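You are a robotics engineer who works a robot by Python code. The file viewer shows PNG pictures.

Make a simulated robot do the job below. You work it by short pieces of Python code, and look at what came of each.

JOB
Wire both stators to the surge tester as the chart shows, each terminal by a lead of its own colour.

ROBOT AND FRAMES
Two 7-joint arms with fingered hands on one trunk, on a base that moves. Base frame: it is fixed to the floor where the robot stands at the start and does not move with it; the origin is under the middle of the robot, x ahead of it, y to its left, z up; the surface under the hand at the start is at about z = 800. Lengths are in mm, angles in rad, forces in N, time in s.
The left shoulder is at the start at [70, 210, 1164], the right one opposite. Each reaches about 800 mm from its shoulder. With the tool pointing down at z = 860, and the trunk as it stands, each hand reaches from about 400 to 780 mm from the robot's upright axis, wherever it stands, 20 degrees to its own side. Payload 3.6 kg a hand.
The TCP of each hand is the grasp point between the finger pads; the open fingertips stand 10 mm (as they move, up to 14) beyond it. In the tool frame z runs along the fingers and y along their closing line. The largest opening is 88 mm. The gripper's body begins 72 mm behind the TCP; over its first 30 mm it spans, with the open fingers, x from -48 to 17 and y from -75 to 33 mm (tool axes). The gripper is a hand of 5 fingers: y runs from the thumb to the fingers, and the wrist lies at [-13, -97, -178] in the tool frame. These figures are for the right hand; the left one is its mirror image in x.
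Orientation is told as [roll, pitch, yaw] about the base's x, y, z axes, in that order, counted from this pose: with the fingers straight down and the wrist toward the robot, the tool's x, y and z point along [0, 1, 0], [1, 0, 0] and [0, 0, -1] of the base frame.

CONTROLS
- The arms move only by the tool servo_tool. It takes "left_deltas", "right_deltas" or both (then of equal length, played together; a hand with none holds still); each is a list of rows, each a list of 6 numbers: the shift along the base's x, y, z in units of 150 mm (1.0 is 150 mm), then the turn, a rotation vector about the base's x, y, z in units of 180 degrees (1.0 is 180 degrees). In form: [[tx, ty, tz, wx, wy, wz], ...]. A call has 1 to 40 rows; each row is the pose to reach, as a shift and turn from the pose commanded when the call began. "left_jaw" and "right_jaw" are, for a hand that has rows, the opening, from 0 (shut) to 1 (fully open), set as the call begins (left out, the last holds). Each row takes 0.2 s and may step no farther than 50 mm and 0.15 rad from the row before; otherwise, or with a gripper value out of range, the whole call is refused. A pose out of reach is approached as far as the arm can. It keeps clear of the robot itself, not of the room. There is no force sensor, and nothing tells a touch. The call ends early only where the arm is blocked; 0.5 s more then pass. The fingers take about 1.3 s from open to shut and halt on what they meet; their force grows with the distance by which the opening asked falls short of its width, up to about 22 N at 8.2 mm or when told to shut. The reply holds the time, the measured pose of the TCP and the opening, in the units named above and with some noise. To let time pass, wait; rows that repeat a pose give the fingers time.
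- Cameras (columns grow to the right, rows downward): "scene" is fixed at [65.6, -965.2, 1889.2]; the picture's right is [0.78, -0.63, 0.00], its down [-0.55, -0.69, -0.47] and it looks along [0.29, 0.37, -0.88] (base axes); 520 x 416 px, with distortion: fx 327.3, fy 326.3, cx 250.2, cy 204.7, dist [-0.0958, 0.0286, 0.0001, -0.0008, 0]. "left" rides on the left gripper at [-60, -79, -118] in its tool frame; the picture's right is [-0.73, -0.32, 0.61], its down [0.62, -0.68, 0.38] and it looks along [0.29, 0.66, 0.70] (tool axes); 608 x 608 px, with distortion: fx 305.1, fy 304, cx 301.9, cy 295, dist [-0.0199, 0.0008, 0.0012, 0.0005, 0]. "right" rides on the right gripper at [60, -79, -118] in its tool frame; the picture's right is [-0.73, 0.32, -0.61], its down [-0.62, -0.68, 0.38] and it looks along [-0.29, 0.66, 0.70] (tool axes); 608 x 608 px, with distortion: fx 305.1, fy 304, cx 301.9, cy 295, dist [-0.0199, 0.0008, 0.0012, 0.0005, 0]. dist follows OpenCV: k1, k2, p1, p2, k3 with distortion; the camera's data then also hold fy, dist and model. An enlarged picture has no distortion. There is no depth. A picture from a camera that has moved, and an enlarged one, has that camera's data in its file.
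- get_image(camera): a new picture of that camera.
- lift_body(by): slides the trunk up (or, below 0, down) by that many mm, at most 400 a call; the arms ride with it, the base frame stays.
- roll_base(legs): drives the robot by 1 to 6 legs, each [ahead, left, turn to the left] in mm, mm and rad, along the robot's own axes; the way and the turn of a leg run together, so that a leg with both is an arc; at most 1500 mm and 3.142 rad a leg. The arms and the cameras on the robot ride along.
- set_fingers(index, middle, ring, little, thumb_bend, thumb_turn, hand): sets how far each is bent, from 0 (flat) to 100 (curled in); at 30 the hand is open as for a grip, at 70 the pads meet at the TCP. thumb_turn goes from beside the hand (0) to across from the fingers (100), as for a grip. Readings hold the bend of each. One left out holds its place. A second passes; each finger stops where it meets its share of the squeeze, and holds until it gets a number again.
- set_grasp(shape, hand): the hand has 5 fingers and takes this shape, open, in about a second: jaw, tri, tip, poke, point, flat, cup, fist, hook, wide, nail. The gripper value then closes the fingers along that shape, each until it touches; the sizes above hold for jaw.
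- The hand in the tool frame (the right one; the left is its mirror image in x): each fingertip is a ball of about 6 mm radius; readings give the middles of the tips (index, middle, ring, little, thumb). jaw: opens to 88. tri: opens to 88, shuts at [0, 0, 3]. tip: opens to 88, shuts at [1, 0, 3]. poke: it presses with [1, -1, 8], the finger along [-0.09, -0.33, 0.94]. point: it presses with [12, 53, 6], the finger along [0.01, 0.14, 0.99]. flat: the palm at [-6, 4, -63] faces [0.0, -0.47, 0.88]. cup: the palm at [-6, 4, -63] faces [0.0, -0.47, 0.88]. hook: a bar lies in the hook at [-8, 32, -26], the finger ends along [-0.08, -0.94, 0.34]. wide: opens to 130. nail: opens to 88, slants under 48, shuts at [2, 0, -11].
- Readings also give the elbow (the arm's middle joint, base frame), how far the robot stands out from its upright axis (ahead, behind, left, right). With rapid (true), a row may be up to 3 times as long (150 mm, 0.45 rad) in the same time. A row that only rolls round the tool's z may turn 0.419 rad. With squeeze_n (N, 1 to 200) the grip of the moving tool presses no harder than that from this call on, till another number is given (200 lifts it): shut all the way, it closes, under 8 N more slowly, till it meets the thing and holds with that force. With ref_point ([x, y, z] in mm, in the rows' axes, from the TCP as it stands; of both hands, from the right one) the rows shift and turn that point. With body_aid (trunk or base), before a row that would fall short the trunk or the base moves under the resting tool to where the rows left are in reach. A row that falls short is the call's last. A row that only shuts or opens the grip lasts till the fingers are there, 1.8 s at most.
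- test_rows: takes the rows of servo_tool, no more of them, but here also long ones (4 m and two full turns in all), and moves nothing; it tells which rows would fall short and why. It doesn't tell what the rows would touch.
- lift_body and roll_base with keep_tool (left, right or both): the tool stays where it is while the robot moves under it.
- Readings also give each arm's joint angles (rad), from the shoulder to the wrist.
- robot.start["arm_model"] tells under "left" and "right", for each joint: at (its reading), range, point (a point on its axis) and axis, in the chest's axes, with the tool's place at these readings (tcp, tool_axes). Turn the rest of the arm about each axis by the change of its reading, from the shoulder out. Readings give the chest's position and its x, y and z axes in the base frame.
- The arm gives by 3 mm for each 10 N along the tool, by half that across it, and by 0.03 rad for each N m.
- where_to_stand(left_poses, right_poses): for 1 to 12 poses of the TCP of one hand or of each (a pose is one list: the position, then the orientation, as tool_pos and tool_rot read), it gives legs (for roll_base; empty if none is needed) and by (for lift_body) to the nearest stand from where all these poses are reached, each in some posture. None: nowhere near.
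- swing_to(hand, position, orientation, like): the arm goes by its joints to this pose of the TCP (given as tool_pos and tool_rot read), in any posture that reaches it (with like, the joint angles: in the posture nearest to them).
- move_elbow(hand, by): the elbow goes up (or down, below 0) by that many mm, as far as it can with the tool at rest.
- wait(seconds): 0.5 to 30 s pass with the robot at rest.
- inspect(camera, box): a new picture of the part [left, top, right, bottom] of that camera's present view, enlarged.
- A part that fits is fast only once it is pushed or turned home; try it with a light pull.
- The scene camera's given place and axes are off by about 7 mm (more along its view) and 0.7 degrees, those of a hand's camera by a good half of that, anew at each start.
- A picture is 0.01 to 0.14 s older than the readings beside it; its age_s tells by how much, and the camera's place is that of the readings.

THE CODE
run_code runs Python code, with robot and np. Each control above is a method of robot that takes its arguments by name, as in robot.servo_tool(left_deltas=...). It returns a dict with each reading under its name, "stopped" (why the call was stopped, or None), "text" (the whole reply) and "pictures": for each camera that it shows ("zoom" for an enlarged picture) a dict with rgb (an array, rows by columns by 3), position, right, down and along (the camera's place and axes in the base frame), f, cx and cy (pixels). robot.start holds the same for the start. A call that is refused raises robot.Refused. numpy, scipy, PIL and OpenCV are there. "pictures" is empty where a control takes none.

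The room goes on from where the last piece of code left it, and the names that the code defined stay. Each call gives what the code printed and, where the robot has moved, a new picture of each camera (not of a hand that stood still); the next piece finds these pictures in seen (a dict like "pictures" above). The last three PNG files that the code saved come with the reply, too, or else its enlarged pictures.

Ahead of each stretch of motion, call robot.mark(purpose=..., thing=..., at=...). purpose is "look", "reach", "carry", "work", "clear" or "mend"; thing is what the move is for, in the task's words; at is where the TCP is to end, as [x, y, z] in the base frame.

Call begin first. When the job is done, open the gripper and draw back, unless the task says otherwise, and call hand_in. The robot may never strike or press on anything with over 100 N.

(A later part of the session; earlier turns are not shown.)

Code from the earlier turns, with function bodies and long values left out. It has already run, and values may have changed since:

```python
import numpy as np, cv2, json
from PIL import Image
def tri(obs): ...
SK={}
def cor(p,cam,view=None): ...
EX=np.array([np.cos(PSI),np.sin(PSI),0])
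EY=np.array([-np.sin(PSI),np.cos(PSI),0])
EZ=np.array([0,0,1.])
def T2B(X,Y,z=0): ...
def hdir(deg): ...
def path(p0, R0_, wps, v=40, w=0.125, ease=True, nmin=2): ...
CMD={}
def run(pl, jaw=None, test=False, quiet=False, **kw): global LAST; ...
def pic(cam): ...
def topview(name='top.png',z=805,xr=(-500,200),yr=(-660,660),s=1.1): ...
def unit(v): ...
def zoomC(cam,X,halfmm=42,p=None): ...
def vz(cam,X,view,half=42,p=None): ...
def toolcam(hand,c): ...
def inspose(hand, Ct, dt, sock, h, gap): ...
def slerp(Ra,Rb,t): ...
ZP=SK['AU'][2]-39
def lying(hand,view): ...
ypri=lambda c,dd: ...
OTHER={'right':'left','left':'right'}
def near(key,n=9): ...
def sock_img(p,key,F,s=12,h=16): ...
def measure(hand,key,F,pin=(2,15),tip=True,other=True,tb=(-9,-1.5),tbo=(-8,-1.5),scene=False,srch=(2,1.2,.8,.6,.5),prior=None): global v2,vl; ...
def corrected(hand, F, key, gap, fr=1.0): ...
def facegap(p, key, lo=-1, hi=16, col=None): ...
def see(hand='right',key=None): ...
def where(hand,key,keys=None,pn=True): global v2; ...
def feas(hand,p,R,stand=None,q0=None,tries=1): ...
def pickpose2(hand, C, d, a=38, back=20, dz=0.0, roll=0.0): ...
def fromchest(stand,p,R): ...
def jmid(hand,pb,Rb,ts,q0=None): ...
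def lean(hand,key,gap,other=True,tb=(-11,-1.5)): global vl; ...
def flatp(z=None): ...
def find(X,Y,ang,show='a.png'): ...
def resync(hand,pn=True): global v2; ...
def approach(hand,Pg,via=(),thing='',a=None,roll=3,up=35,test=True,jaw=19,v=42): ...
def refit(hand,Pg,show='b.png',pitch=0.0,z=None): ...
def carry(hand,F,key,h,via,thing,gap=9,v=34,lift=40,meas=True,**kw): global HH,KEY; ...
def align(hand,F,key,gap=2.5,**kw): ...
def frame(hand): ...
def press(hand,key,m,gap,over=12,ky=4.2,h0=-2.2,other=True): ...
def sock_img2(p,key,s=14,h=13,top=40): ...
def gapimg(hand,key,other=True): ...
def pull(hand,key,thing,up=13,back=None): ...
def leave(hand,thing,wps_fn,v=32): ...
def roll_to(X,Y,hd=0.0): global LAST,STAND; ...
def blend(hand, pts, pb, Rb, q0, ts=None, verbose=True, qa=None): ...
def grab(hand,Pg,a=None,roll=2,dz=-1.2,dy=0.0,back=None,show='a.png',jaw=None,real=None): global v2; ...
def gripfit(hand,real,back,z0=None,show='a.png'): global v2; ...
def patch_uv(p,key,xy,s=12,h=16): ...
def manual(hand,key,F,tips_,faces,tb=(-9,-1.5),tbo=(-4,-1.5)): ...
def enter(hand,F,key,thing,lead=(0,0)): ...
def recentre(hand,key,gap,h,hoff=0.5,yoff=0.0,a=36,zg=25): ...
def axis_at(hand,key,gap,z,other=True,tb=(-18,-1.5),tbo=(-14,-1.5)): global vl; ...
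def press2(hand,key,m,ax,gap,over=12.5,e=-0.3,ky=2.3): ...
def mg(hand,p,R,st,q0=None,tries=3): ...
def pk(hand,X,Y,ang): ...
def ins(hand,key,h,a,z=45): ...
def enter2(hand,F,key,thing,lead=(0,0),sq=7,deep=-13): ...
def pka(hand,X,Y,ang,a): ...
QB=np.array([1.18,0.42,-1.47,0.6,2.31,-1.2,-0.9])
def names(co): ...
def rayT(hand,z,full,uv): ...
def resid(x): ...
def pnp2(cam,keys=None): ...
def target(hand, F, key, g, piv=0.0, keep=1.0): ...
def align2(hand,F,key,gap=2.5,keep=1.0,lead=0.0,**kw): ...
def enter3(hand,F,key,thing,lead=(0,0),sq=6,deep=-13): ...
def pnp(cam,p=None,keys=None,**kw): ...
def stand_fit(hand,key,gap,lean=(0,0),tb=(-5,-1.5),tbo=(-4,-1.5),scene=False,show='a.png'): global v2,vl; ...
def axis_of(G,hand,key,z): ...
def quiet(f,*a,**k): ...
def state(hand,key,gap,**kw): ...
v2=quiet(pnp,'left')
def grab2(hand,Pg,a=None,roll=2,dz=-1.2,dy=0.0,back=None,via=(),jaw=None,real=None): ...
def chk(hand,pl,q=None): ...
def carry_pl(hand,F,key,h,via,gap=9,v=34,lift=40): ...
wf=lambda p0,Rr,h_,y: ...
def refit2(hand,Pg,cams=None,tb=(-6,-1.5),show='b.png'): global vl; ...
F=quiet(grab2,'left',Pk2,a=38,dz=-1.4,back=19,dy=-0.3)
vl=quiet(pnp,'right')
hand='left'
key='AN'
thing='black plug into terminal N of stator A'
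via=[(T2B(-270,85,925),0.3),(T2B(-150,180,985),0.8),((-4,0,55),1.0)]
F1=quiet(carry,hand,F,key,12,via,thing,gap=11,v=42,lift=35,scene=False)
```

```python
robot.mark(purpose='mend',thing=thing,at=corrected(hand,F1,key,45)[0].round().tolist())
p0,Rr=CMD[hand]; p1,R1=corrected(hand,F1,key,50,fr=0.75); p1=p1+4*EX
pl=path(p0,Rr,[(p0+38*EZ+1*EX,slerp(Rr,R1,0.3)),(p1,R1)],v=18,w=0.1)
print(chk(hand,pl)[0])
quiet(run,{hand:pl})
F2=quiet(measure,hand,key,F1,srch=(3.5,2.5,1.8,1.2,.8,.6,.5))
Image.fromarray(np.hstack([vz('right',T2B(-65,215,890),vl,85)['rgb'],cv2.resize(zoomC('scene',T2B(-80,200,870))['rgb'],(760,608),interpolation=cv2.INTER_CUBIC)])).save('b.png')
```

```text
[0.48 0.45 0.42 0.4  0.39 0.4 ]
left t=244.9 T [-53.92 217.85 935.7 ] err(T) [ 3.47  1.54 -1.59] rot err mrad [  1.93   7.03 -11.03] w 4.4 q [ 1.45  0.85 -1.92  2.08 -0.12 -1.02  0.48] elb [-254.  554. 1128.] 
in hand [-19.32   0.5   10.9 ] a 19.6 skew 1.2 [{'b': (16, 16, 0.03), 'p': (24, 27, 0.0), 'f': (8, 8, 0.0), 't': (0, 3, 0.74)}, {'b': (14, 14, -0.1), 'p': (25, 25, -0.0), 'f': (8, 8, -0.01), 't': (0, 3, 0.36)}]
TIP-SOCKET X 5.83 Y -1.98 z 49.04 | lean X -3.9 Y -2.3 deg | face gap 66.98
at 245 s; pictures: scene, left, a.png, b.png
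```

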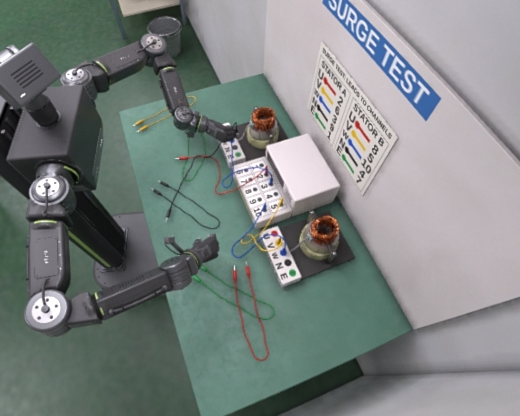

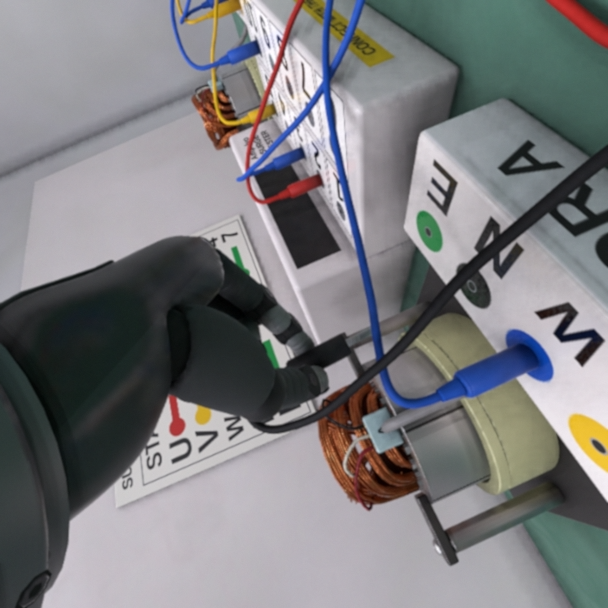

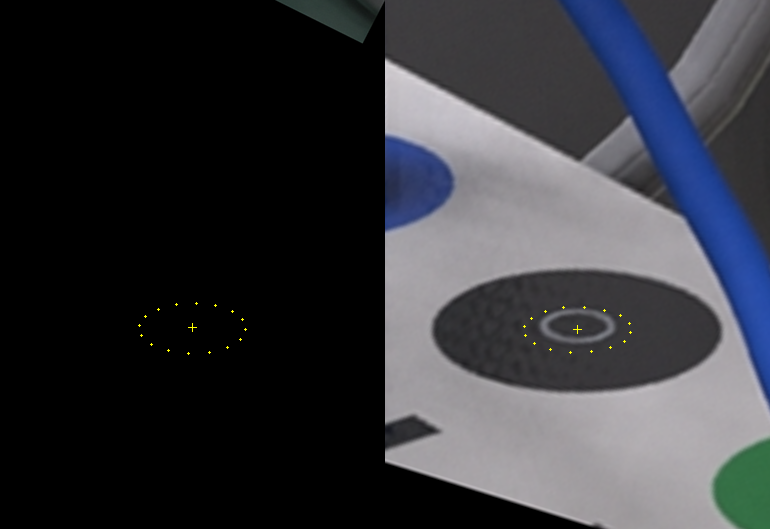

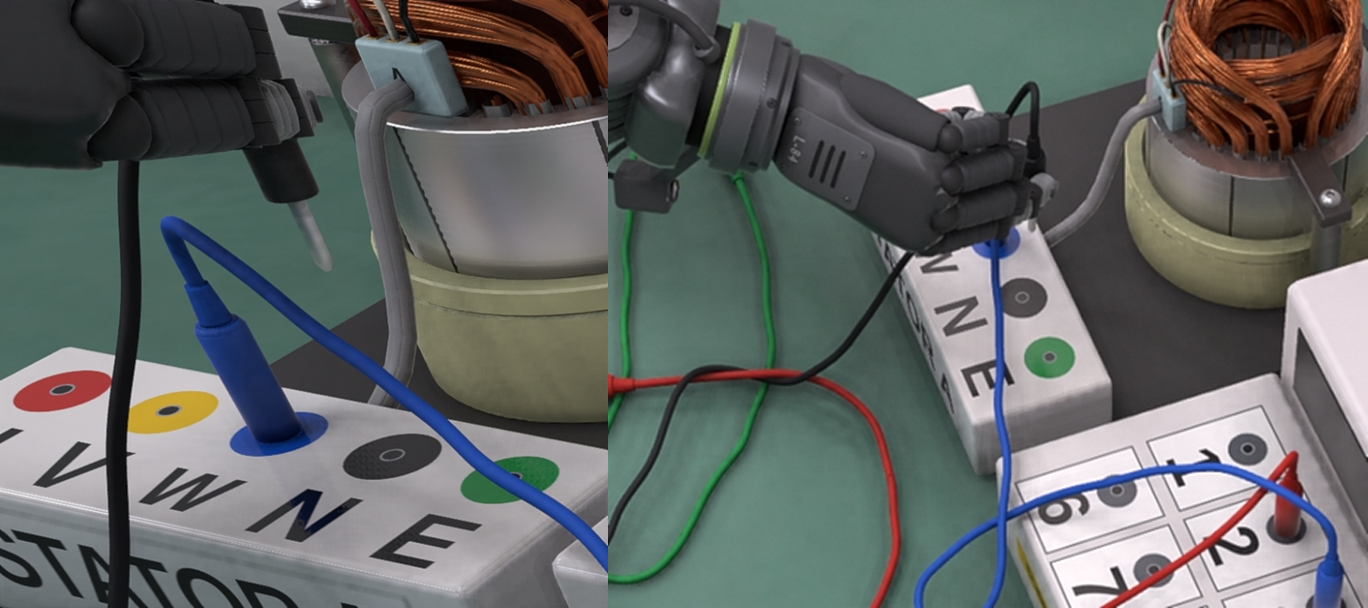

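```python
robot.mark(purpose='carry',thing=thing,at=corrected(hand,F2,key,4)[0].round().tolist())
p0,Rr=CMD[hand]; p1,R1=corrected(hand,F2,key,4.5)
pl=path(p0,Rr,[(p1+20*EZ+3*EX,R1),(p1,R1)],v=16,w=0.1)
quiet(run,{hand:pl})
F3=quiet(measure,hand,key,F2)
```

```text
left t=246.3 T [-62.11 218.47 891.  ] err(T) [ 3.8   1.81 -1.6 ] rot err mrad [ -0.11   4.74 -10.24] w 4.8 q [ 1.35  0.8  -1.98  2.02 -0.31 -1.08  0.54] elb [-254.  542. 1098.] 
in hand [-20.26  -1.54   8.75] a -8.1 skew -10.7 [{'b': (6, 13, 0.35), 'p': (14, 28, 0.02), 'f': (2, 3, -0.08), 't': (3, 3, -0.03)}, {'b': (1, 5, 0.07), 'p': (13, 21, 0.08), 'f': (3, 8, 0.13)}]
TIP-SOCKET X -9.35 Y 4.72 z 8.62 | lean X -28.0 Y 6.2 deg | face gap 24.21
at 247 s; pictures: scene, left, a.png
```

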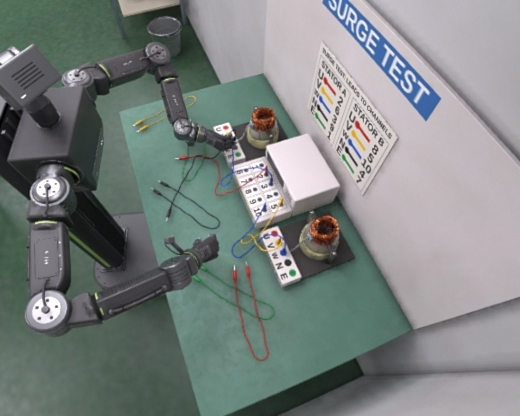

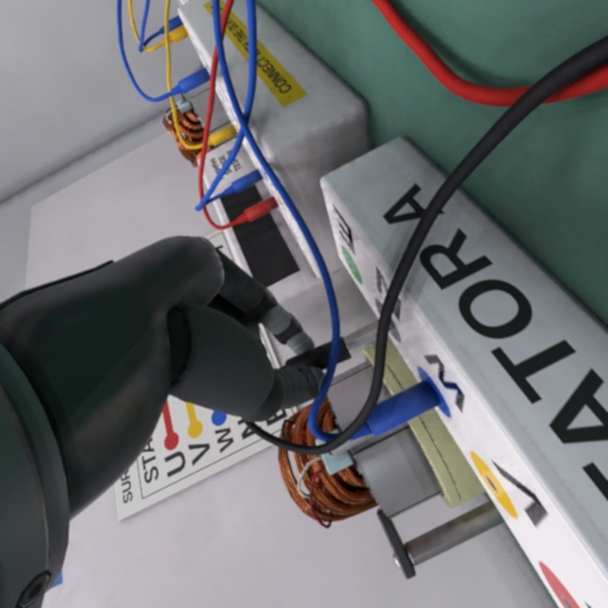

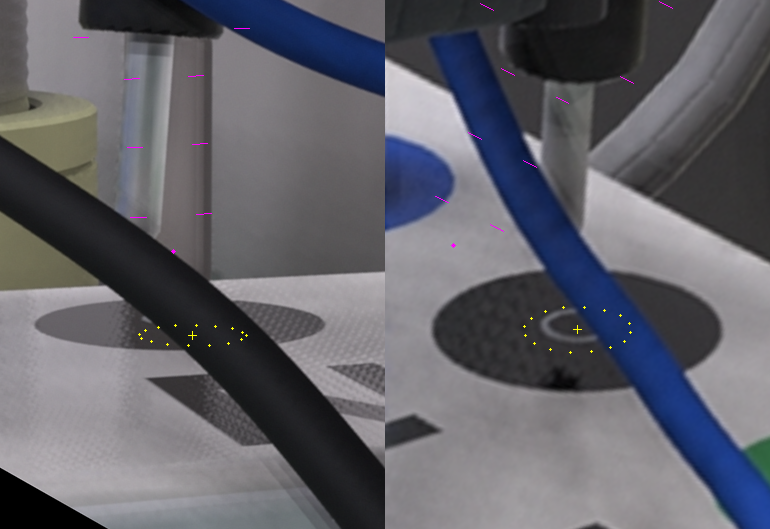

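```python
def manual2(hand,key,F,tips_,faces,socks=None):
    # hand-picked points only; socks: where the socket's disc centre shows in each patch
    ps=F['ps'][:len(tips_)]; off=[np.zeros(2)]*len(ps)
    if socks:
        off=[]
        for p,s_ in zip(ps,socks):
            v=unit(SK[key]-p['position']); off.append(np.zeros(2) if s_ is None else np.array([192,264+72*np.sqrt(1-v[2]**2)])-np.array([s_[0]%385,s_[1]]))
    T_,r1=tri([(p,patch_uv(p,key,(xy[0]%385+o[0],xy[1]+o[1]))) for p,xy,o in zip(ps,tips_,off)]); C_,r2=tri([(p,patch_uv(p,key,(xy[0]%385+o[0],xy[1]+o[1]))) for p,xy,o in zip(ps,faces,off)])
    d=unit(T_-C_); G=dict(C=(C_+T_)/2-9*d,d=d); pt,Rt=F['pt'],F['Rt']; G.update(Ct=Rt.T@(G['C']-pt),dt=Rt.T@d,pt=pt,Rt=Rt,ps=ps); e=G['C']+18*d-SK[key]; G['e']=e
    print('res',np.array(r1),np.array(r2),'len %.1f'%np.linalg.norm(T_-C_),'in hand',G['Ct'],'a %.1f skew %.1f'%(np.degrees(np.arctan2(G['dt'][2],abs(G['dt'][0]))),np.degrees(np.arcsin(G['dt'][1]))))
    print('TIP-SOCKET X %.2f Y %.2f z %.2f | lean X %.1f Y %.1f deg'%(e@EX,e@EY,e[2],np.degrees(d@EX),np.degrees(d@EY)))
    Image.fromarray(np.hstack([sock_img(q,key,G) for q in ps])).save('a.png'); return G
F4=manual2(hand,key,F3,[(137,252),(560,253)],[(151,33),(570,57)],socks=[(180,324),None])
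```

```text
res [0.29 0.29] [0.19 0.19] len 18.1 in hand [-20.1   -0.61  10.05] a 20.2 skew -2.7
TIP-SOCKET X 0.79 Y 3.38 z 5.95 | lean X -0.3 Y 4.0 deg
at 247 s; pictures: a.png
```

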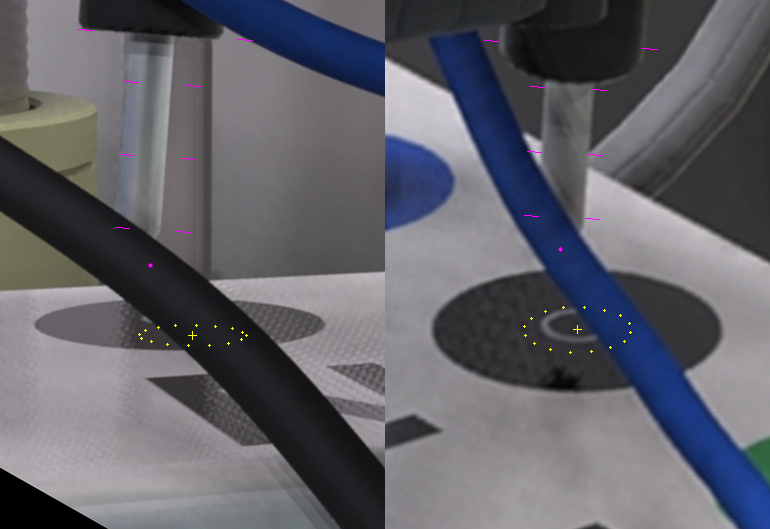

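```python
def views(hand,key,F,s=12):
    global v2,vl
    v2=pnp(hand,keys=near(key,12)); vl=pnp(OTHER[hand],keys=list(dict.fromkeys(near(key,7)+['AU','AE','1','10','BE'])))
    p=pic(hand); pt,Rt=toolcam(hand,cor(p,hand,v2)); ctr=SK[key]+9*EZ
    G=dict(F); G.update(pt=pt,Rt=Rt,ps=[vz(hand,ctr,v2,half=30,p=p),vz(OTHER[hand],ctr,vl,half=30)],C=pt+Rt@F['Ct'],d=Rt@F['dt'])
    Image.fromarray(np.hstack([sock_img(q,key,G) for q in G['ps']])).save('a.png'); return G
def align_only(hand,F,key,gap=2.5,lead=0.4):
    ang=np.linalg.norm(np.cross(F['d'],-EZ)); n=max(2,int(np.ceil(ang/0.09)))
    tgt=corrected(hand,F,key,gap); tgt=(tgt[0]-lead*unit(F['e']*[1,1,0]),tgt[1]); p0,R0_=CMD[hand]; tipt=F['Ct']+18*F['dt']; pl=[]
    for i in range(1,n+1):
        t=i/n; R=slerp(R0_,tgt[1],t); tp_=(1-t)*(p0+R0_@tipt)+t*(tgt[0]+tgt[1]@tipt); pl.append((tp_-R@tipt,R))
    run({hand:pl})
quiet(align_only,hand,F4,key,gap=2.2)
F5=views(hand,key,F4)
```

```text
left t=247.4 T [-64.45 218.24 886.2 ] err(T) [ 2.52  2.55 -2.74] rot err mrad [ -0.32   4.35 -10.72] w 4.8 q [ 1.31  0.81 -1.96  2.02 -0.39 -1.07  0.61] elb [-263.  545. 1086.] 
left249 [] mean off None
right250 ['AN', 'AW', '6', '1', '10'] mean off [2.85 0.66 0.  ]
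  pnp shift T [-1.19 -0.47 -0.63] rot [-0.38  0.18  0.42] res 0.05
right251 ['AN', 'AE', 'AW', '6', '1', '10'] mean off [-0.05 -0.05  0.  ]
  pnp shift T [ 0.07 -0.16 -0.08] rot [0.49 0.15 0.14] res 0.03
at 247 s; pictures: scene, left, a.png
```

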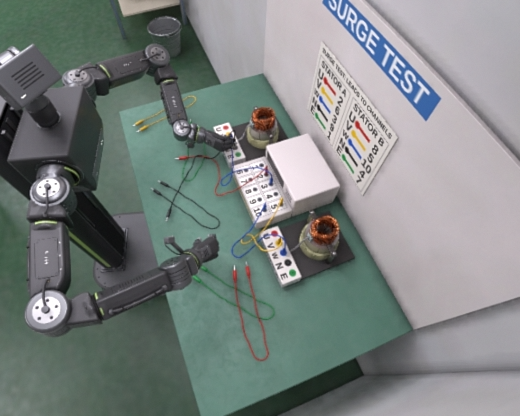

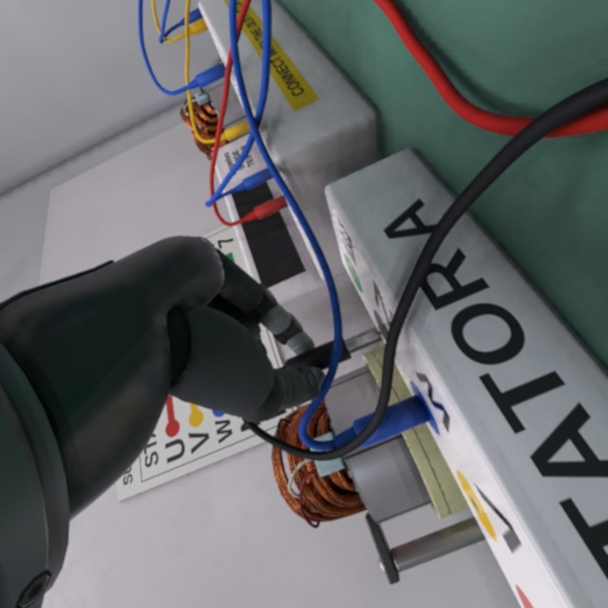

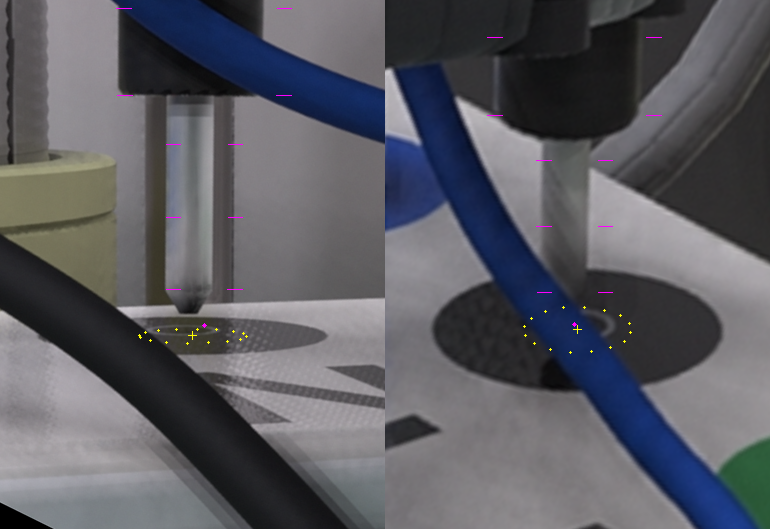

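```python
F6=manual2(hand,key,F5,[(189,313),(563,309)],[(190.5,95),(567.5,112)],socks=[(183,335),None])
def enter4(hand,F,key,thing,lead=(0,0),sq=5,deep=-8.0,k=1.3):
    # light entry, to where the socket's spring begins
    robot.mark(purpose='work',thing=thing,at=corrected(hand,F,key,-18)[0].round().tolist())
    l=lead[0]*EX+lead[1]*EY-(k-1)*F['e']*[1,1,0]; g0=max(1.0,min(F['e'][2],2.5))
    run({hand:[(p+l,R) for p,R in [corrected(hand,F,key,g) for g in (g0,-1.5,-5,deep)]]},squeeze_n=sq)
quiet(enter4,hand,F6,key,thing)
m=quiet(where,hand,key); quiet(gapimg,hand,key)
```

```text
res [0.13 0.13] [0.11 0.11] len 17.9 in hand [-19.1   -1.11   9.52] a 19.3 skew -3.7
TIP-SOCKET X -1.47 Y -0.01 z 2.10 | lean X -1.0 Y 0.7 deg
left t=248.9 T [-62.99 218.6  877.9 ] err(T) [ 2.78  2.41 -0.9 ] rot err mrad [ -4.99   4.92 -10.91] w 4.2 q [ 1.27  0.81 -1.96  1.98 -0.45 -1.07  0.65] elb [-261.  544. 1078.] 
pinch rel socket h -0.5 y 1.3 z 32.2 gap [-0.   -0.25  5.8   2.55  3.05  0.95] [-1.3, 9.2, 4.1] [1.4, -10.5, 2.0]
at 249 s; pictures: scene, left, a.png
```

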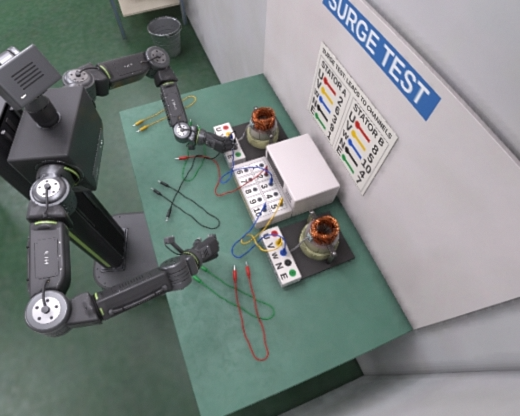

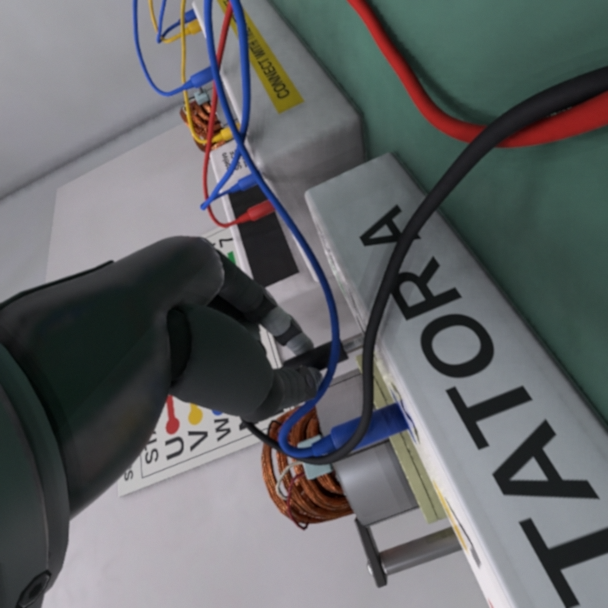

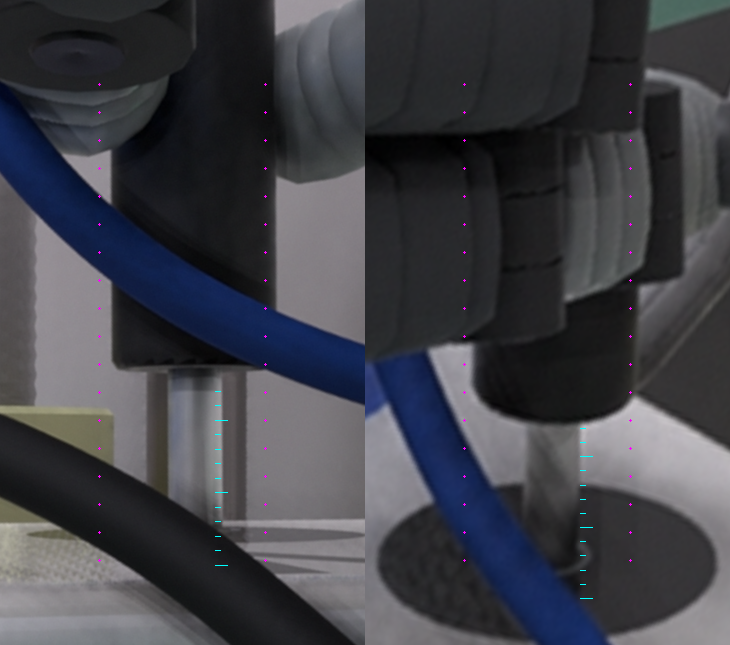

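```python
m=quiet(recentre,hand,key,12.3,10,hoff=1.0,yoff=0.5,a=50,zg=25.5)
m,ax,gap=quiet(state,hand,key,12.2,lean=(2,0))
```

```text
left t=251.8 T [-59.92 219.18 883.9 ] err(T) [ 3.52  1.74 -1.68] rot err mrad [-1.98  3.94 -7.38] w 19.1 q [ 1.58  0.85 -2.01  1.94  0.4  -0.65  0.44] elb [-255.  553. 1150.] 
pinch rel socket h 0.5 y -0.4 z 35.4 gap [4.35 5.2  2.6  2.95 1.95 6.9 ] [0.6, 14.7, 2.6] [-0.5, -15.0, 2.8]
pinch rel socket h 0.5 y -0.4 z 35.4 gap [4.35 5.2  2.55 2.95 6.75 6.9 ] [0.6, 14.7, 2.6] [-0.5, -15.0, 2.8]
gap 11.9, top leans h 3.3 y 1.0 deg [{'b': (16, 25, 0.22), 'p': (7, 15, 0.0), 'f': (4, 8, -0.02)}, {'b': (20, 26, -0.14), 'p': (7, 15, -0.02), 'f': (8, 8, 0.0)}]
axis at the pinch h 2.2 y 0.6
at 252 s; pictures: scene, left, a.png
```

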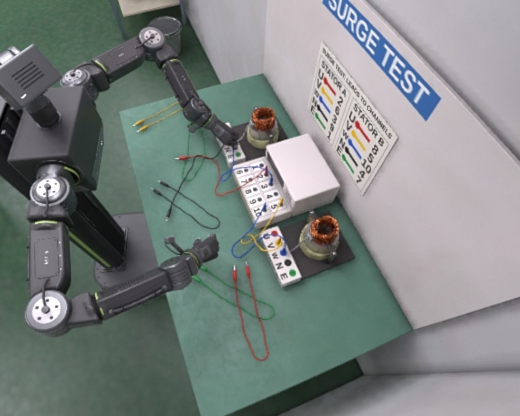

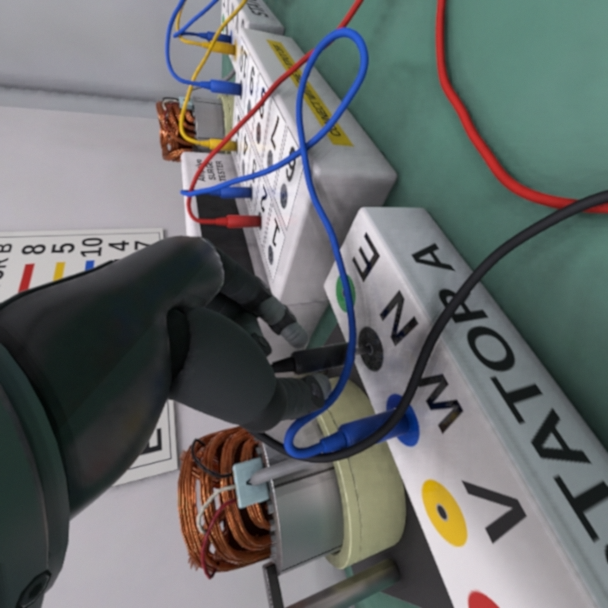

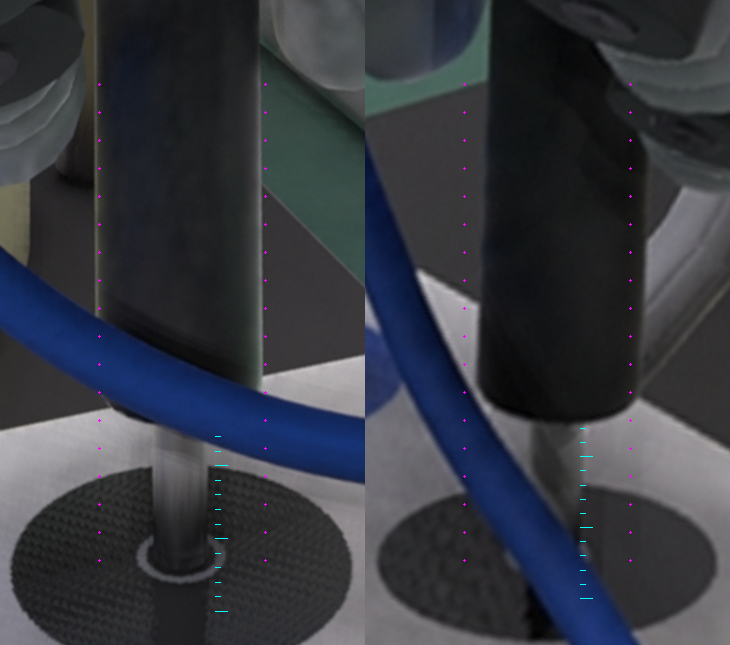

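```python
p0,Rr=CMD[hand]; h_,y=frame(hand)
pc=p0+2.8*h_+0.6*y
quiet(run,{hand:[(pc,Rr)]*3},jaw={hand:0},squeeze_n=14)
m,ax,gap=quiet(state,hand,key,12)
```

```text
left t=253.1 T [-55.77 219.67 885.  ] err(T) [ 4.8   2.32 -0.58] rot err mrad [-1.98  3.94 -7.38] w 6.6 q [ 1.58  0.85 -2.02  1.93  0.41 -0.64  0.43] elb [-256.  553. 1149.] 
pinch rel socket h 3.8 y -0.0 z 35.8 gap [7.6  7.75 2.6  3.75 3.4  4.05] [-1.4, 7.7, 2.9] [-1.2, -9.7, 2.3]
gap 12.1, top leans h 3.2 y 1.0 deg [{'b': (13, 24, 0.05), 'p': (10, 14, -0.12), 'f': (8, 8, 0.0)}, {'b': (17, 27, -0.1), 'p': (3, 12, -0.06), 'f': (7, 8, -0.01)}]
axis at the pinch h 2.1 y 0.5
at 253 s; pictures: scene, left, a.png
```

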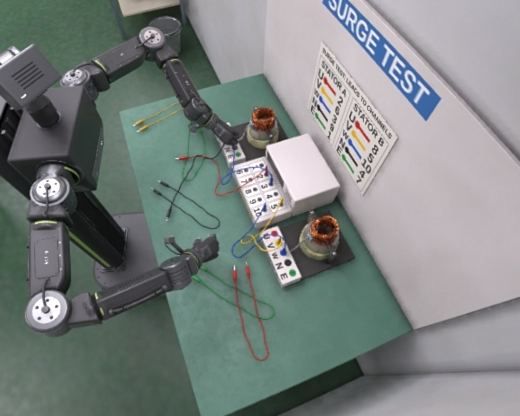

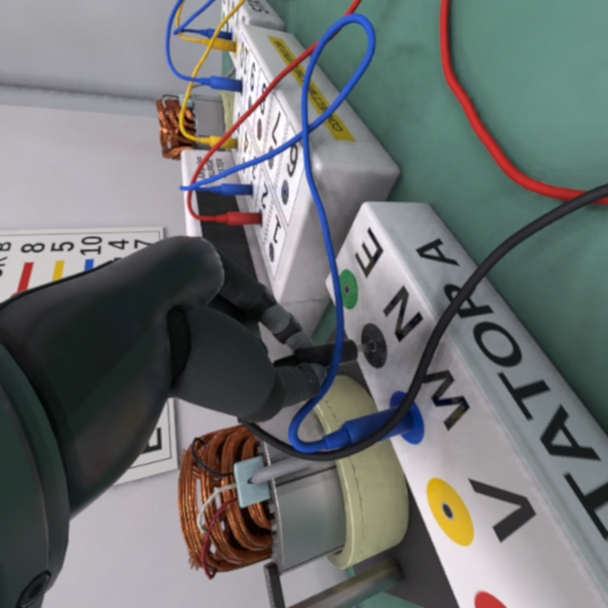

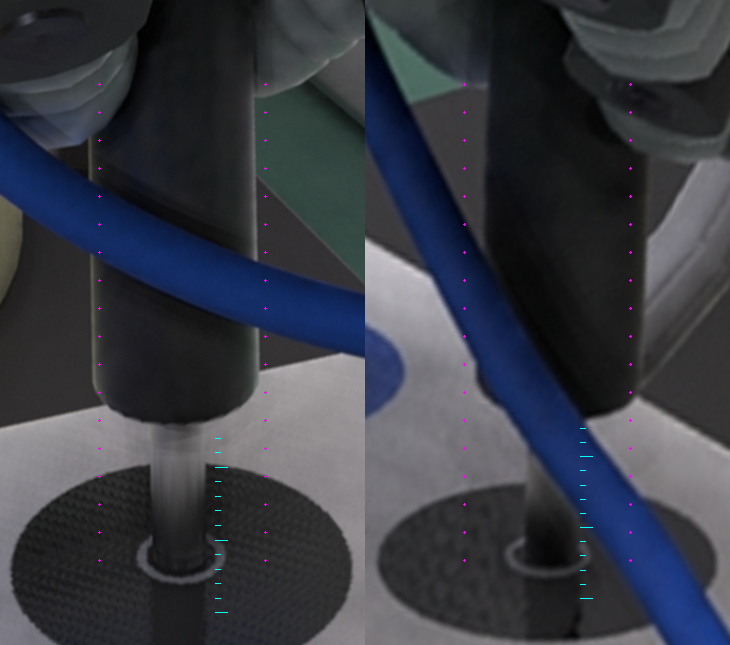

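```python
p0,Rr=CMD[hand]; h_,y=frame(hand)
pc=p0-3.0*h_-0.2*y
quiet(run,{hand:[(pc,Rr),(pc-3*EZ,Rr),(pc+0.3*h_-6.5*EZ,Rr),(pc+0.5*h_-9.5*EZ-0.3*y,Rr)]},squeeze_n=14)
m,ax,gap=quiet(state,hand,key,6)
```

```text
left t=254.6 T [-59.47 219.42 876.4 ] err(T) [3.65 2.03 0.32] rot err mrad [-4.23  2.23 -7.39] w 6.5 q [ 1.56  0.84 -2.02  1.92  0.36 -0.64  0.47] elb [-250.  553. 1146.] 
pinch rel socket h 0.8 y 0.1 z 27.8 gap [6.05 5.9  2.4  5.65 5.75 5.65] [-1.1, 9.3, 2.4] [1.4, -10.7, 2.5]
gap 5.7, top leans h 0.3 y 0.4 deg [{'b': (11, 19, 0.07), 'f': (7, 8, 0.06)}, {'b': (19, 24, -0.06), 'f': (5, 6, -0.03)}]
axis at the pinch h 0.2 y 0.2
at 255 s; pictures: scene, left, a.png
```

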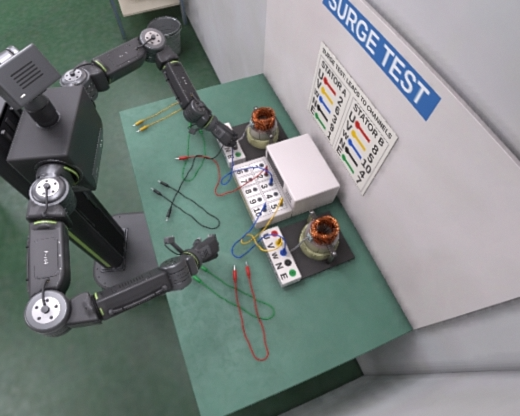

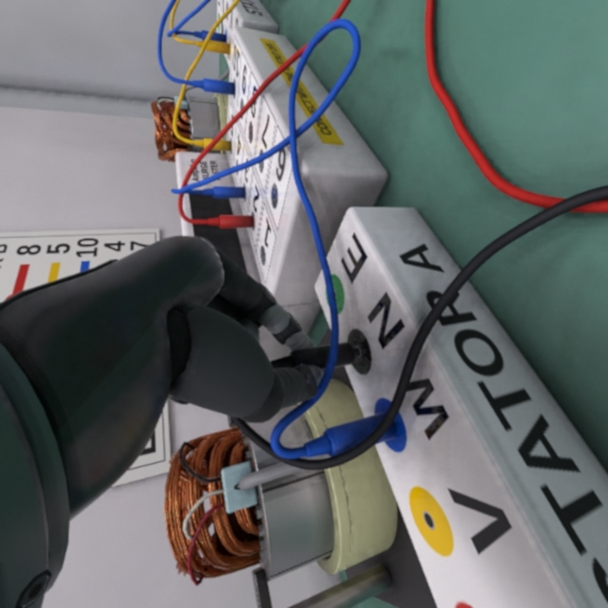

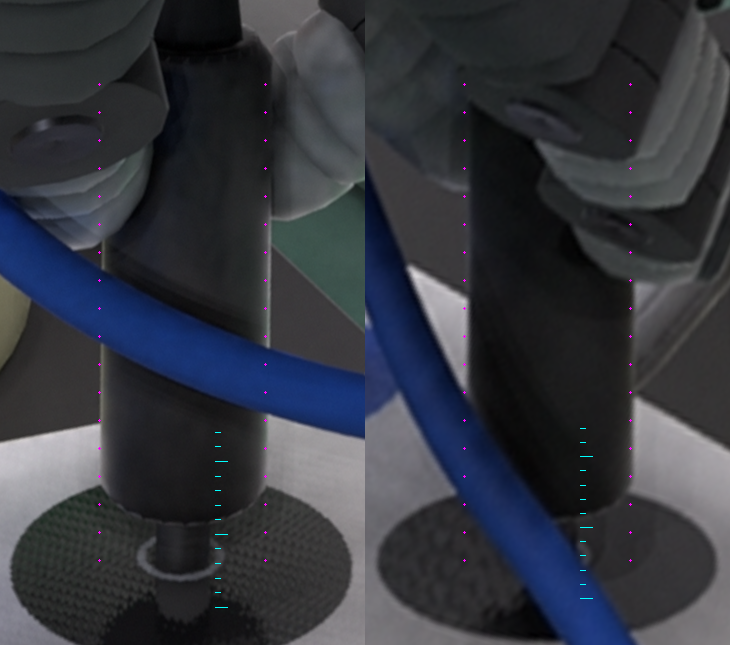

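```python
def home(hand,key,ax,what,T=11.3,ky=1.4):
    p0,Rr=CMD[hand]; h_,y=frame(hand); c=-ax
    quiet(run,{hand:[(p0+c-0.34*T*EZ-0.35*ky*y,Rr),(p0+c-0.69*T*EZ-0.7*ky*y,Rr),(p0+c-T*EZ-ky*y,Rr)]},squeeze_n=21)
    m,ax,gap=quiet(state,hand,key,1)
    if gap<1.0: m=quiet(pull,hand,key,what,up=10,back=ky*y)
    return m,ax,gap
m,ax,gap=home(hand,key,ax,'black plug in terminal N of stator A')
topview(z=ZP,xr=(-480,100),yr=(-150,650),s=1.4);
```

```text
left t=255.6 T [-60.58 219.91 868.9 ] err(T) [3.   0.94 4.12] rot err mrad [-13.55   0.46  -7.39] w 5.4 q [ 1.53  0.84 -2.01  1.92  0.33 -0.64  0.48] elb [-254.  552. 1141.] 
pinch rel socket h -0.3 y -0.8 z 20.3 gap [ 1.65  1.55  0.1   3.9  -0.15  7.7 ] [-1.1, 9.3, 2.4] [3.1, -8.3, 2.4]
gap -0.2, top leans h 0.1 y 1.4 deg [{'b': (13, 14, 0.05), 'f': (8, 8, -0.02)}, {'b': (12, 18, -0.06), 'f': (2, 5, 0.11)}]
axis at the pinch h 0.1 y 0.6
left t=256.9 T [-60.19 220.03 871.7 ] err(T) [ 3.13  2.44 -3.08] rot err mrad [-4.42  8.31 -7.38] w 3.8 q [ 1.55  0.84 -2.02  1.92  0.36 -0.64  0.46] elb [-256.  554. 1142.] 
pinch rel socket h 0.8 y -1.1 z 23.6 gap [ 1.4  -0.1  -0.1   7.75  7.5   7.  ] [-1.1, 9.0, 4.6] [1.3, -11.5, 3.1]
at 257 s; pictures: scene, left, a.png, c.png, top.png
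```

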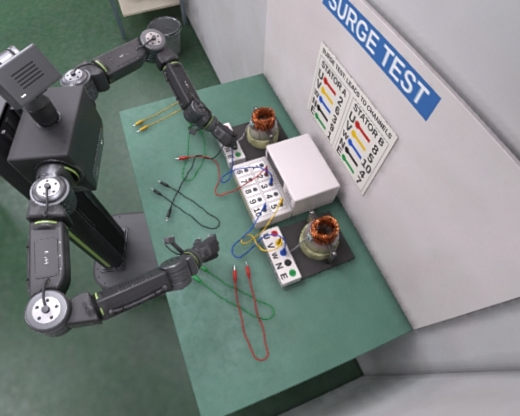

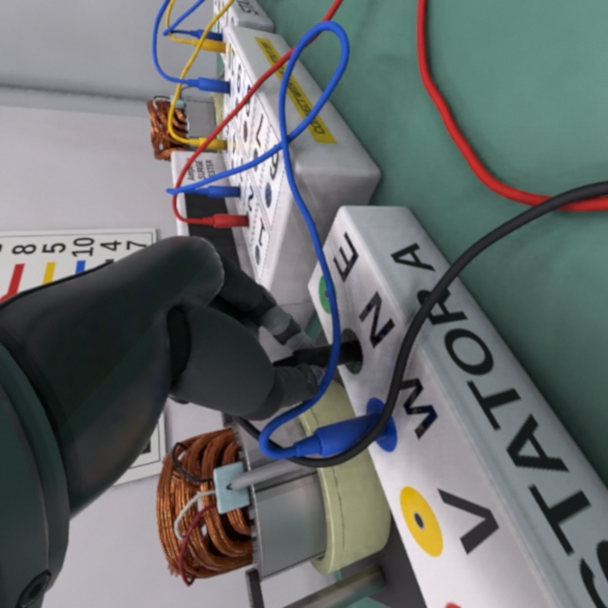

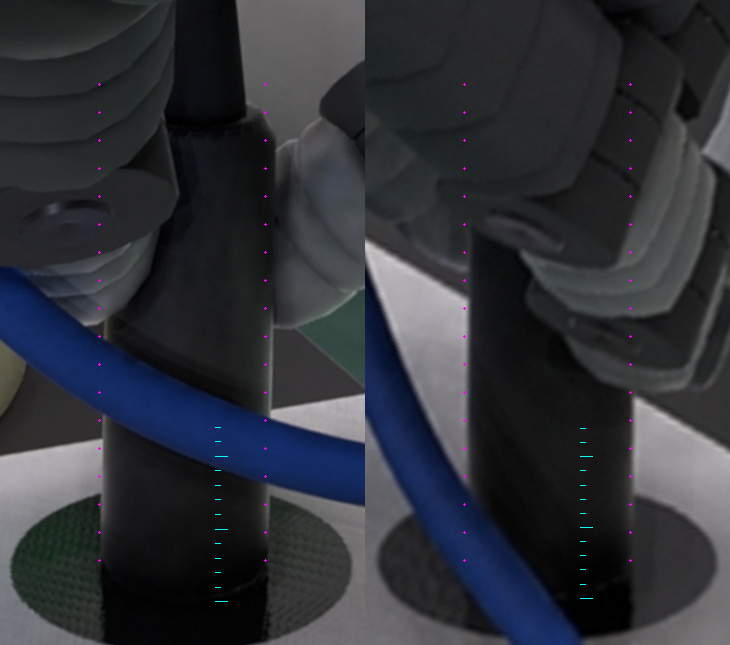

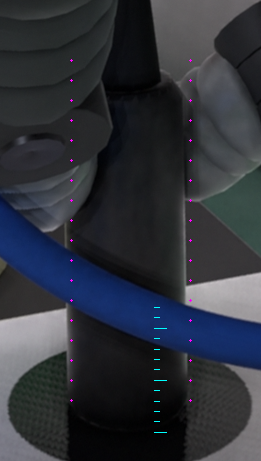

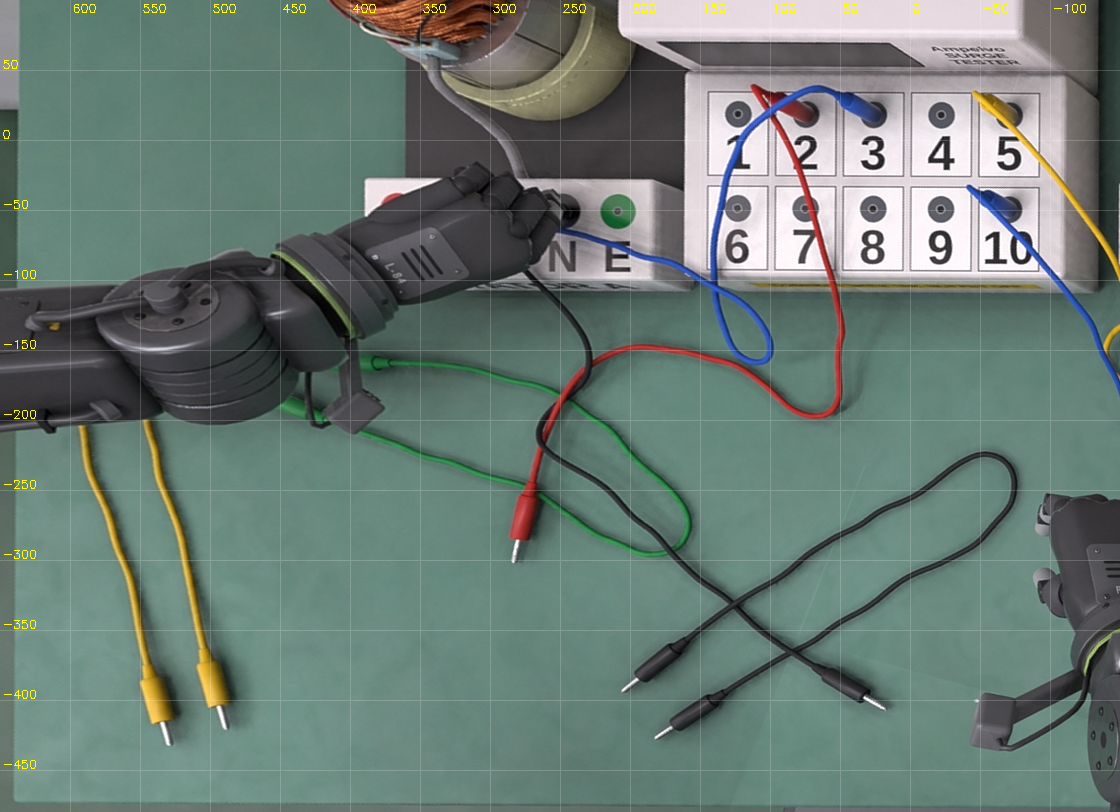

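```python
Pr=find(-284,280,172)
for a_ in (38,33,28):
    print(a_,[ (hh,)+tuple(feas(hh,*pickpose2(hh,*Pr,a=a_,back=20,roll=2),q0=QB if hh=='left' else None,tries=6)[:3]) for hh in ('left','right')])
for nm,hh,v_ in (('AU','left',ins('left','AU',-15,36)),('9','left',ins('left','9',0,36)),('6','left',ins('left','6',0,36)),('AV','left',ins('left','AV',-4,36)),('yA','left',pk('left',-405,497,190)),('yA2','left',pk('left',-418,535,190)),('k2b','left',pk('left',-398,33,243)),('k1a','right',pk('right',-385,195,128)),('4','right',ins('right','4',-12,40)),('g1','right',pk('right',-159,410,92)),('g2','right',pk('right',-182,460,68)),('1','right',ins('right','1',-20,40)),('AE','right',ins('right','AE',12,40))):
    print(nm,hh,feas(hh,*v_,tries=5)[:3])
```

```text
scene fit [-283.87  281.58  806.93] 167.2 [{'b': (28, 28, -0.0), 'p': (14, 14, 0.02), 'f': (4, 8, 0.16), 't': (0, 3, -0.38)}]
38 [('left', array([ 1.26,  0.85, -1.83,  1.6 ,  2.29, -1.13, -0.9 ]), np.float64(1.0302128083711592e-14), np.float64(0.2835136622953385)), ('right', array([ 1.17, -0.02, -1.71,  1.08,  2.18, -1.07, -0.6 ]), np.float64(1.8345739725829325e-13), np.float64(0.3430942998948312))]
33 [('left', array([ 1.26,  0.89, -1.81,  1.68,  2.22, -1.07, -0.88]), np.float64(2.1778132831898894e-13), np.float64(0.34757780293031026)), ('right', array([ 1.19,  0.01, -1.72,  1.18,  2.1 , -1.  , -0.55]), np.float64(8.884419980366898e-14), np.float64(0.4139757819915958))]
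28 [('left', array([ 1.25,  0.93, -1.79,  1.75,  2.13, -1.01, -0.86]), np.float64(2.122574951495793e-13), np.float64(0.40794463216860777)), ('right', array([ 1.18,  0.04, -1.69,  1.27,  1.97, -0.95, -0.49]), np.float64(2.781373542665311e-13), np.float64(0.4445442658785202))]
AU left (array([ 0.18,  1.01, -0.33,  1.91,  1.43, -0.63, -1.63]), np.float64(1.2378232406614263e-13), np.float64(0.6055968430788778))
9 left (array([ 1.3 ,  0.1 , -1.66,  1.32,  0.29, -0.8 ,  0.16]), np.float64(2.0353395668061204e-13), np.float64(0.503937858897971))
6 left (array([ 1.31,  0.55, -1.7 ,  1.78,  0.21, -0.8 ,  0.21]), np.float64(1.783289734832819e-13), np.float64(0.6104105143878894))
AV left (array([ 0.21,  0.84, -0.37,  2.01,  0.83, -0.71, -1.1 ]), np.float64(7.080936670490003e-14), np.float64(0.5023508228149707))
yA left (array([ 0.89,  1.7 , -1.75,  1.96,  2.37, -0.99, -1.25]), np.float64(7.735814621321354e-14), np.float64(0.42178511641684413))
yA2 left (array([ 0.58,  1.75, -1.54,  1.9 ,  2.48, -1.02, -1.43]), np.float64(1.495906805185396e-13), np.float64(0.386431570316343))
k2b left (array([-0.02,  0.28, -0.94,  2.21,  0.06, -1.11,  1.07]), np.float64(4.952315147519951e-13), np.float64(0.30393194203529106))
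k1a right (array([ 1.11,  0.71, -1.85,  2.11, -1.99,  0.43, -2.45]), np.float64(9.648649586279225e-14), np.float64(0.4067931998484151))
4 right (array([ 1.23,  0.54, -1.41,  1.19,  1.72, -0.46, -1.58]), np.float64(1.2438573867283215e-13), np.float64(0.9400729427679728))
g1 right (array([ 0.96, -0.15, -1.58,  1.25,  0.48, -0.71,  1.61]), np.float64(1.462113974497433e-14), np.float64(0.24997881492965615))
g2 right (array([ 0.71, -0.38, -1.51,  1.21, -0.05, -1.14,  2.04]), np.float64(1.1522417342511652e-13), np.float64(0.025083736368252174))
1 right (array([ 1.36,  0.3 , -1.67,  1.32,  0.7 , -0.46, -0.27]), np.float64(2.5192261783648645e-13), np.float64(0.7049944757958684))
AE right (array([ 1.25,  0.3 , -1.57,  1.37,  1.64, -0.42, -1.52]), np.float64(1.7500987431893936e-13), np.float64(0.6965284197603067))
at 257 s; pictures: a.png
```

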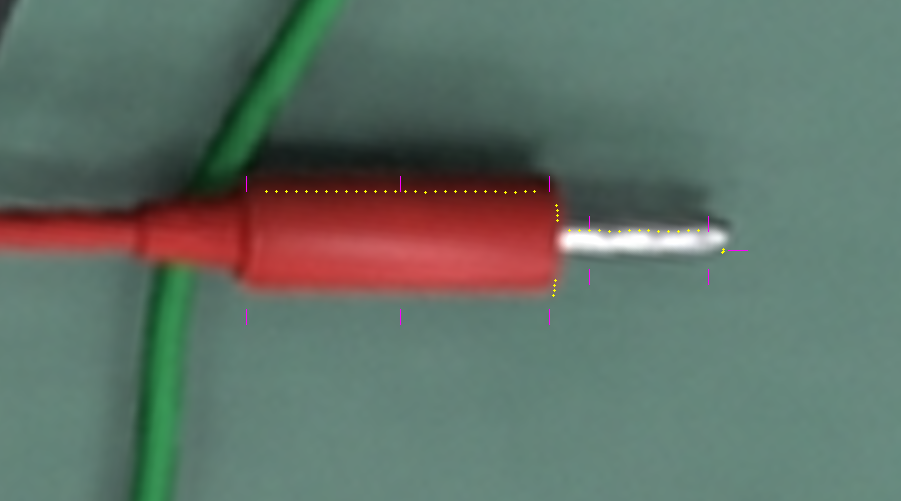

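```python
Pr=(Pr[0]+1.5*hdir(257)+0.5*Pr[1],hdir(168))
pG,RG=pickpose2('left',*Pr,a=37,back=20,roll=3)
p0,Rr=CMD['left']; h_,y=frame('left')
wf=lambda p0,Rr,h_,y:[(p0-75*h_+40*EZ+5*y,slerp(Rr,RG,0.12)),(T2B(-215,255,930),slerp(Rr,RG,0.75)),(pG+48*EZ,RG)]
print(chk('left',path(p0,Rr,[(p0-30*h_+5*EZ,Rr)]+wf(p0,Rr,h_,y),36,0.14))[0])
quiet(leave,'left','black plug in terminal N of stator A',wf,v=36)
robot.mark(purpose='reach',thing='red plug for terminal U of stator A',at=pG.round().tolist())
Pr2=quiet(refit2,'left',Pr,cams=['scene'])
```

```text
[0.52 0.42 0.36 0.38 0.41 0.44 0.49 0.52 0.46 0.39 0.34 0.31 0.29 0.28]
15 rows: every row is in reach
left t=261.1 T [-259.6   277.29  853.3 ] err(T) [ 3.86  1.99 -3.51] rot err mrad [-5.65  6.95  3.37] w 20.4 q [ 1.5   0.88 -2.02  1.71  2.41 -1.08 -0.88] elb [-259.  563. 1132.] 
fit [-284.39  279.61  806.84] 165.2 pitch -3.2 [{'b': (8, 10, 0.03), 'p': (22, 28, -0.02)}, {'b': (56, 56, -0.04), 'p': (15, 23, -0.07), 'f': (8, 8, 0.01)}]
at 261 s; pictures: scene, left, b.png
```

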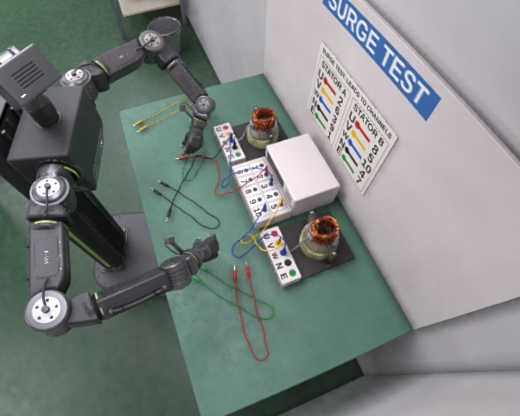

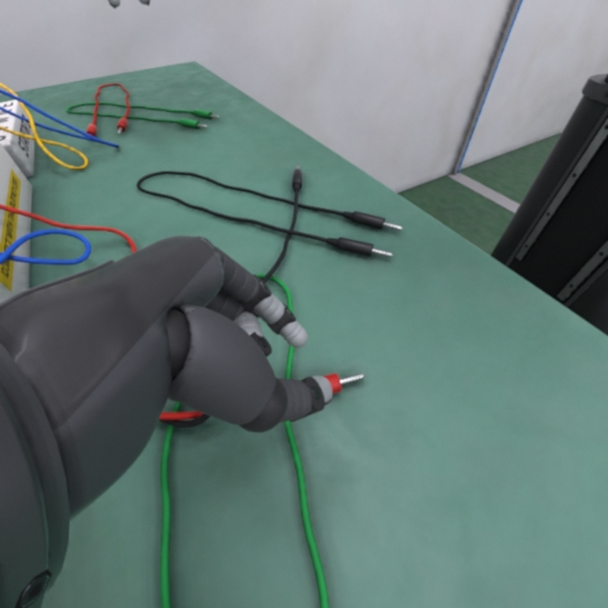

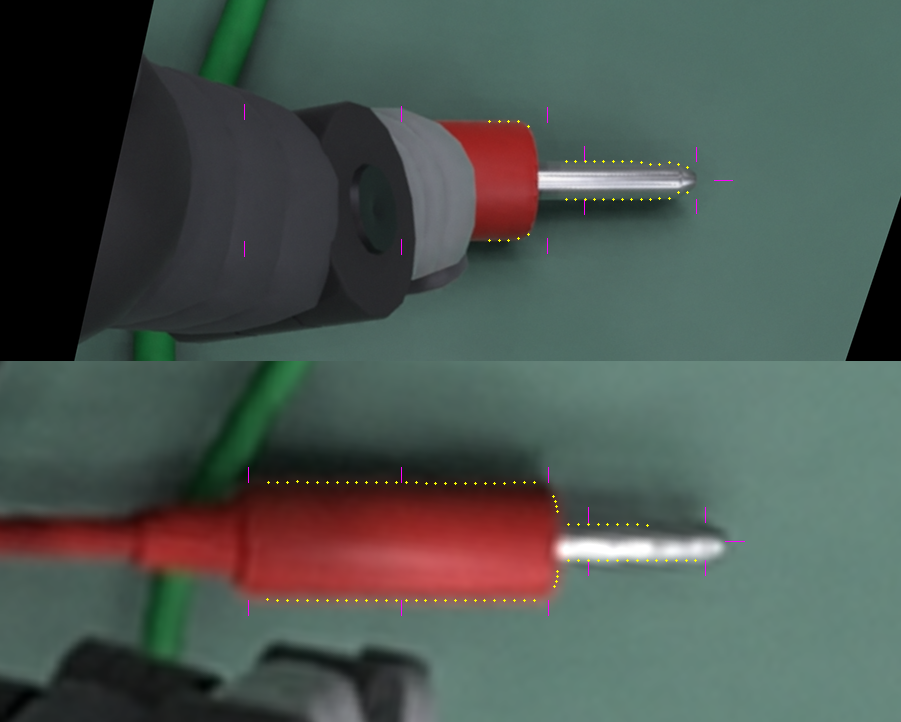

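```python
Pr3=(Pr2[0]-2.1*Pr2[1],Pr2[1])
F=quiet(grab2,'left',Pr3,a=39,dz=-2.2,back=20)
```

```text
left t=262.3 T [-262.23  272.76  809.4 ] err(T) [-0.78 -0.39  1.6 ] rot err mrad [-0.81  5.91  5.76] w 20.8 q [ 1.4   0.81 -2.03  1.61  2.41 -1.05 -0.99] elb [-253.  545. 1109.] 
  open tips [-0.5, 15.0, 3.5] [0.8, -15.3, 2.4]
left t=263.5 T [-260.76  271.45  810.5 ] err(T) [ 0.69 -1.7   2.7 ] rot err mrad [-2.19  5.6   6.73] w 0.0 q [ 1.4   0.81 -2.02  1.61  2.41 -1.05 -0.99] elb [-253.  545. 1109.] 
  shut tips [-1.9, 9.9, 4.2] [-1.7, -8.9, 2.7]
in hand C [-16.44   0.77  15.54] d [-0.774, 0.018, 0.633] a 39.2 skew 1.0 tip [-30.38   1.09  26.93] [{'b': (20, 20, 0.0), 'p': (19, 28, 0.01), 'f': (8, 8, 0.0), 't': (2, 3, -0.05)}]
  grip 20.4 behind the face, off the line -0.5 axis z 809.8
at 263 s; pictures: scene, left, a.png
```

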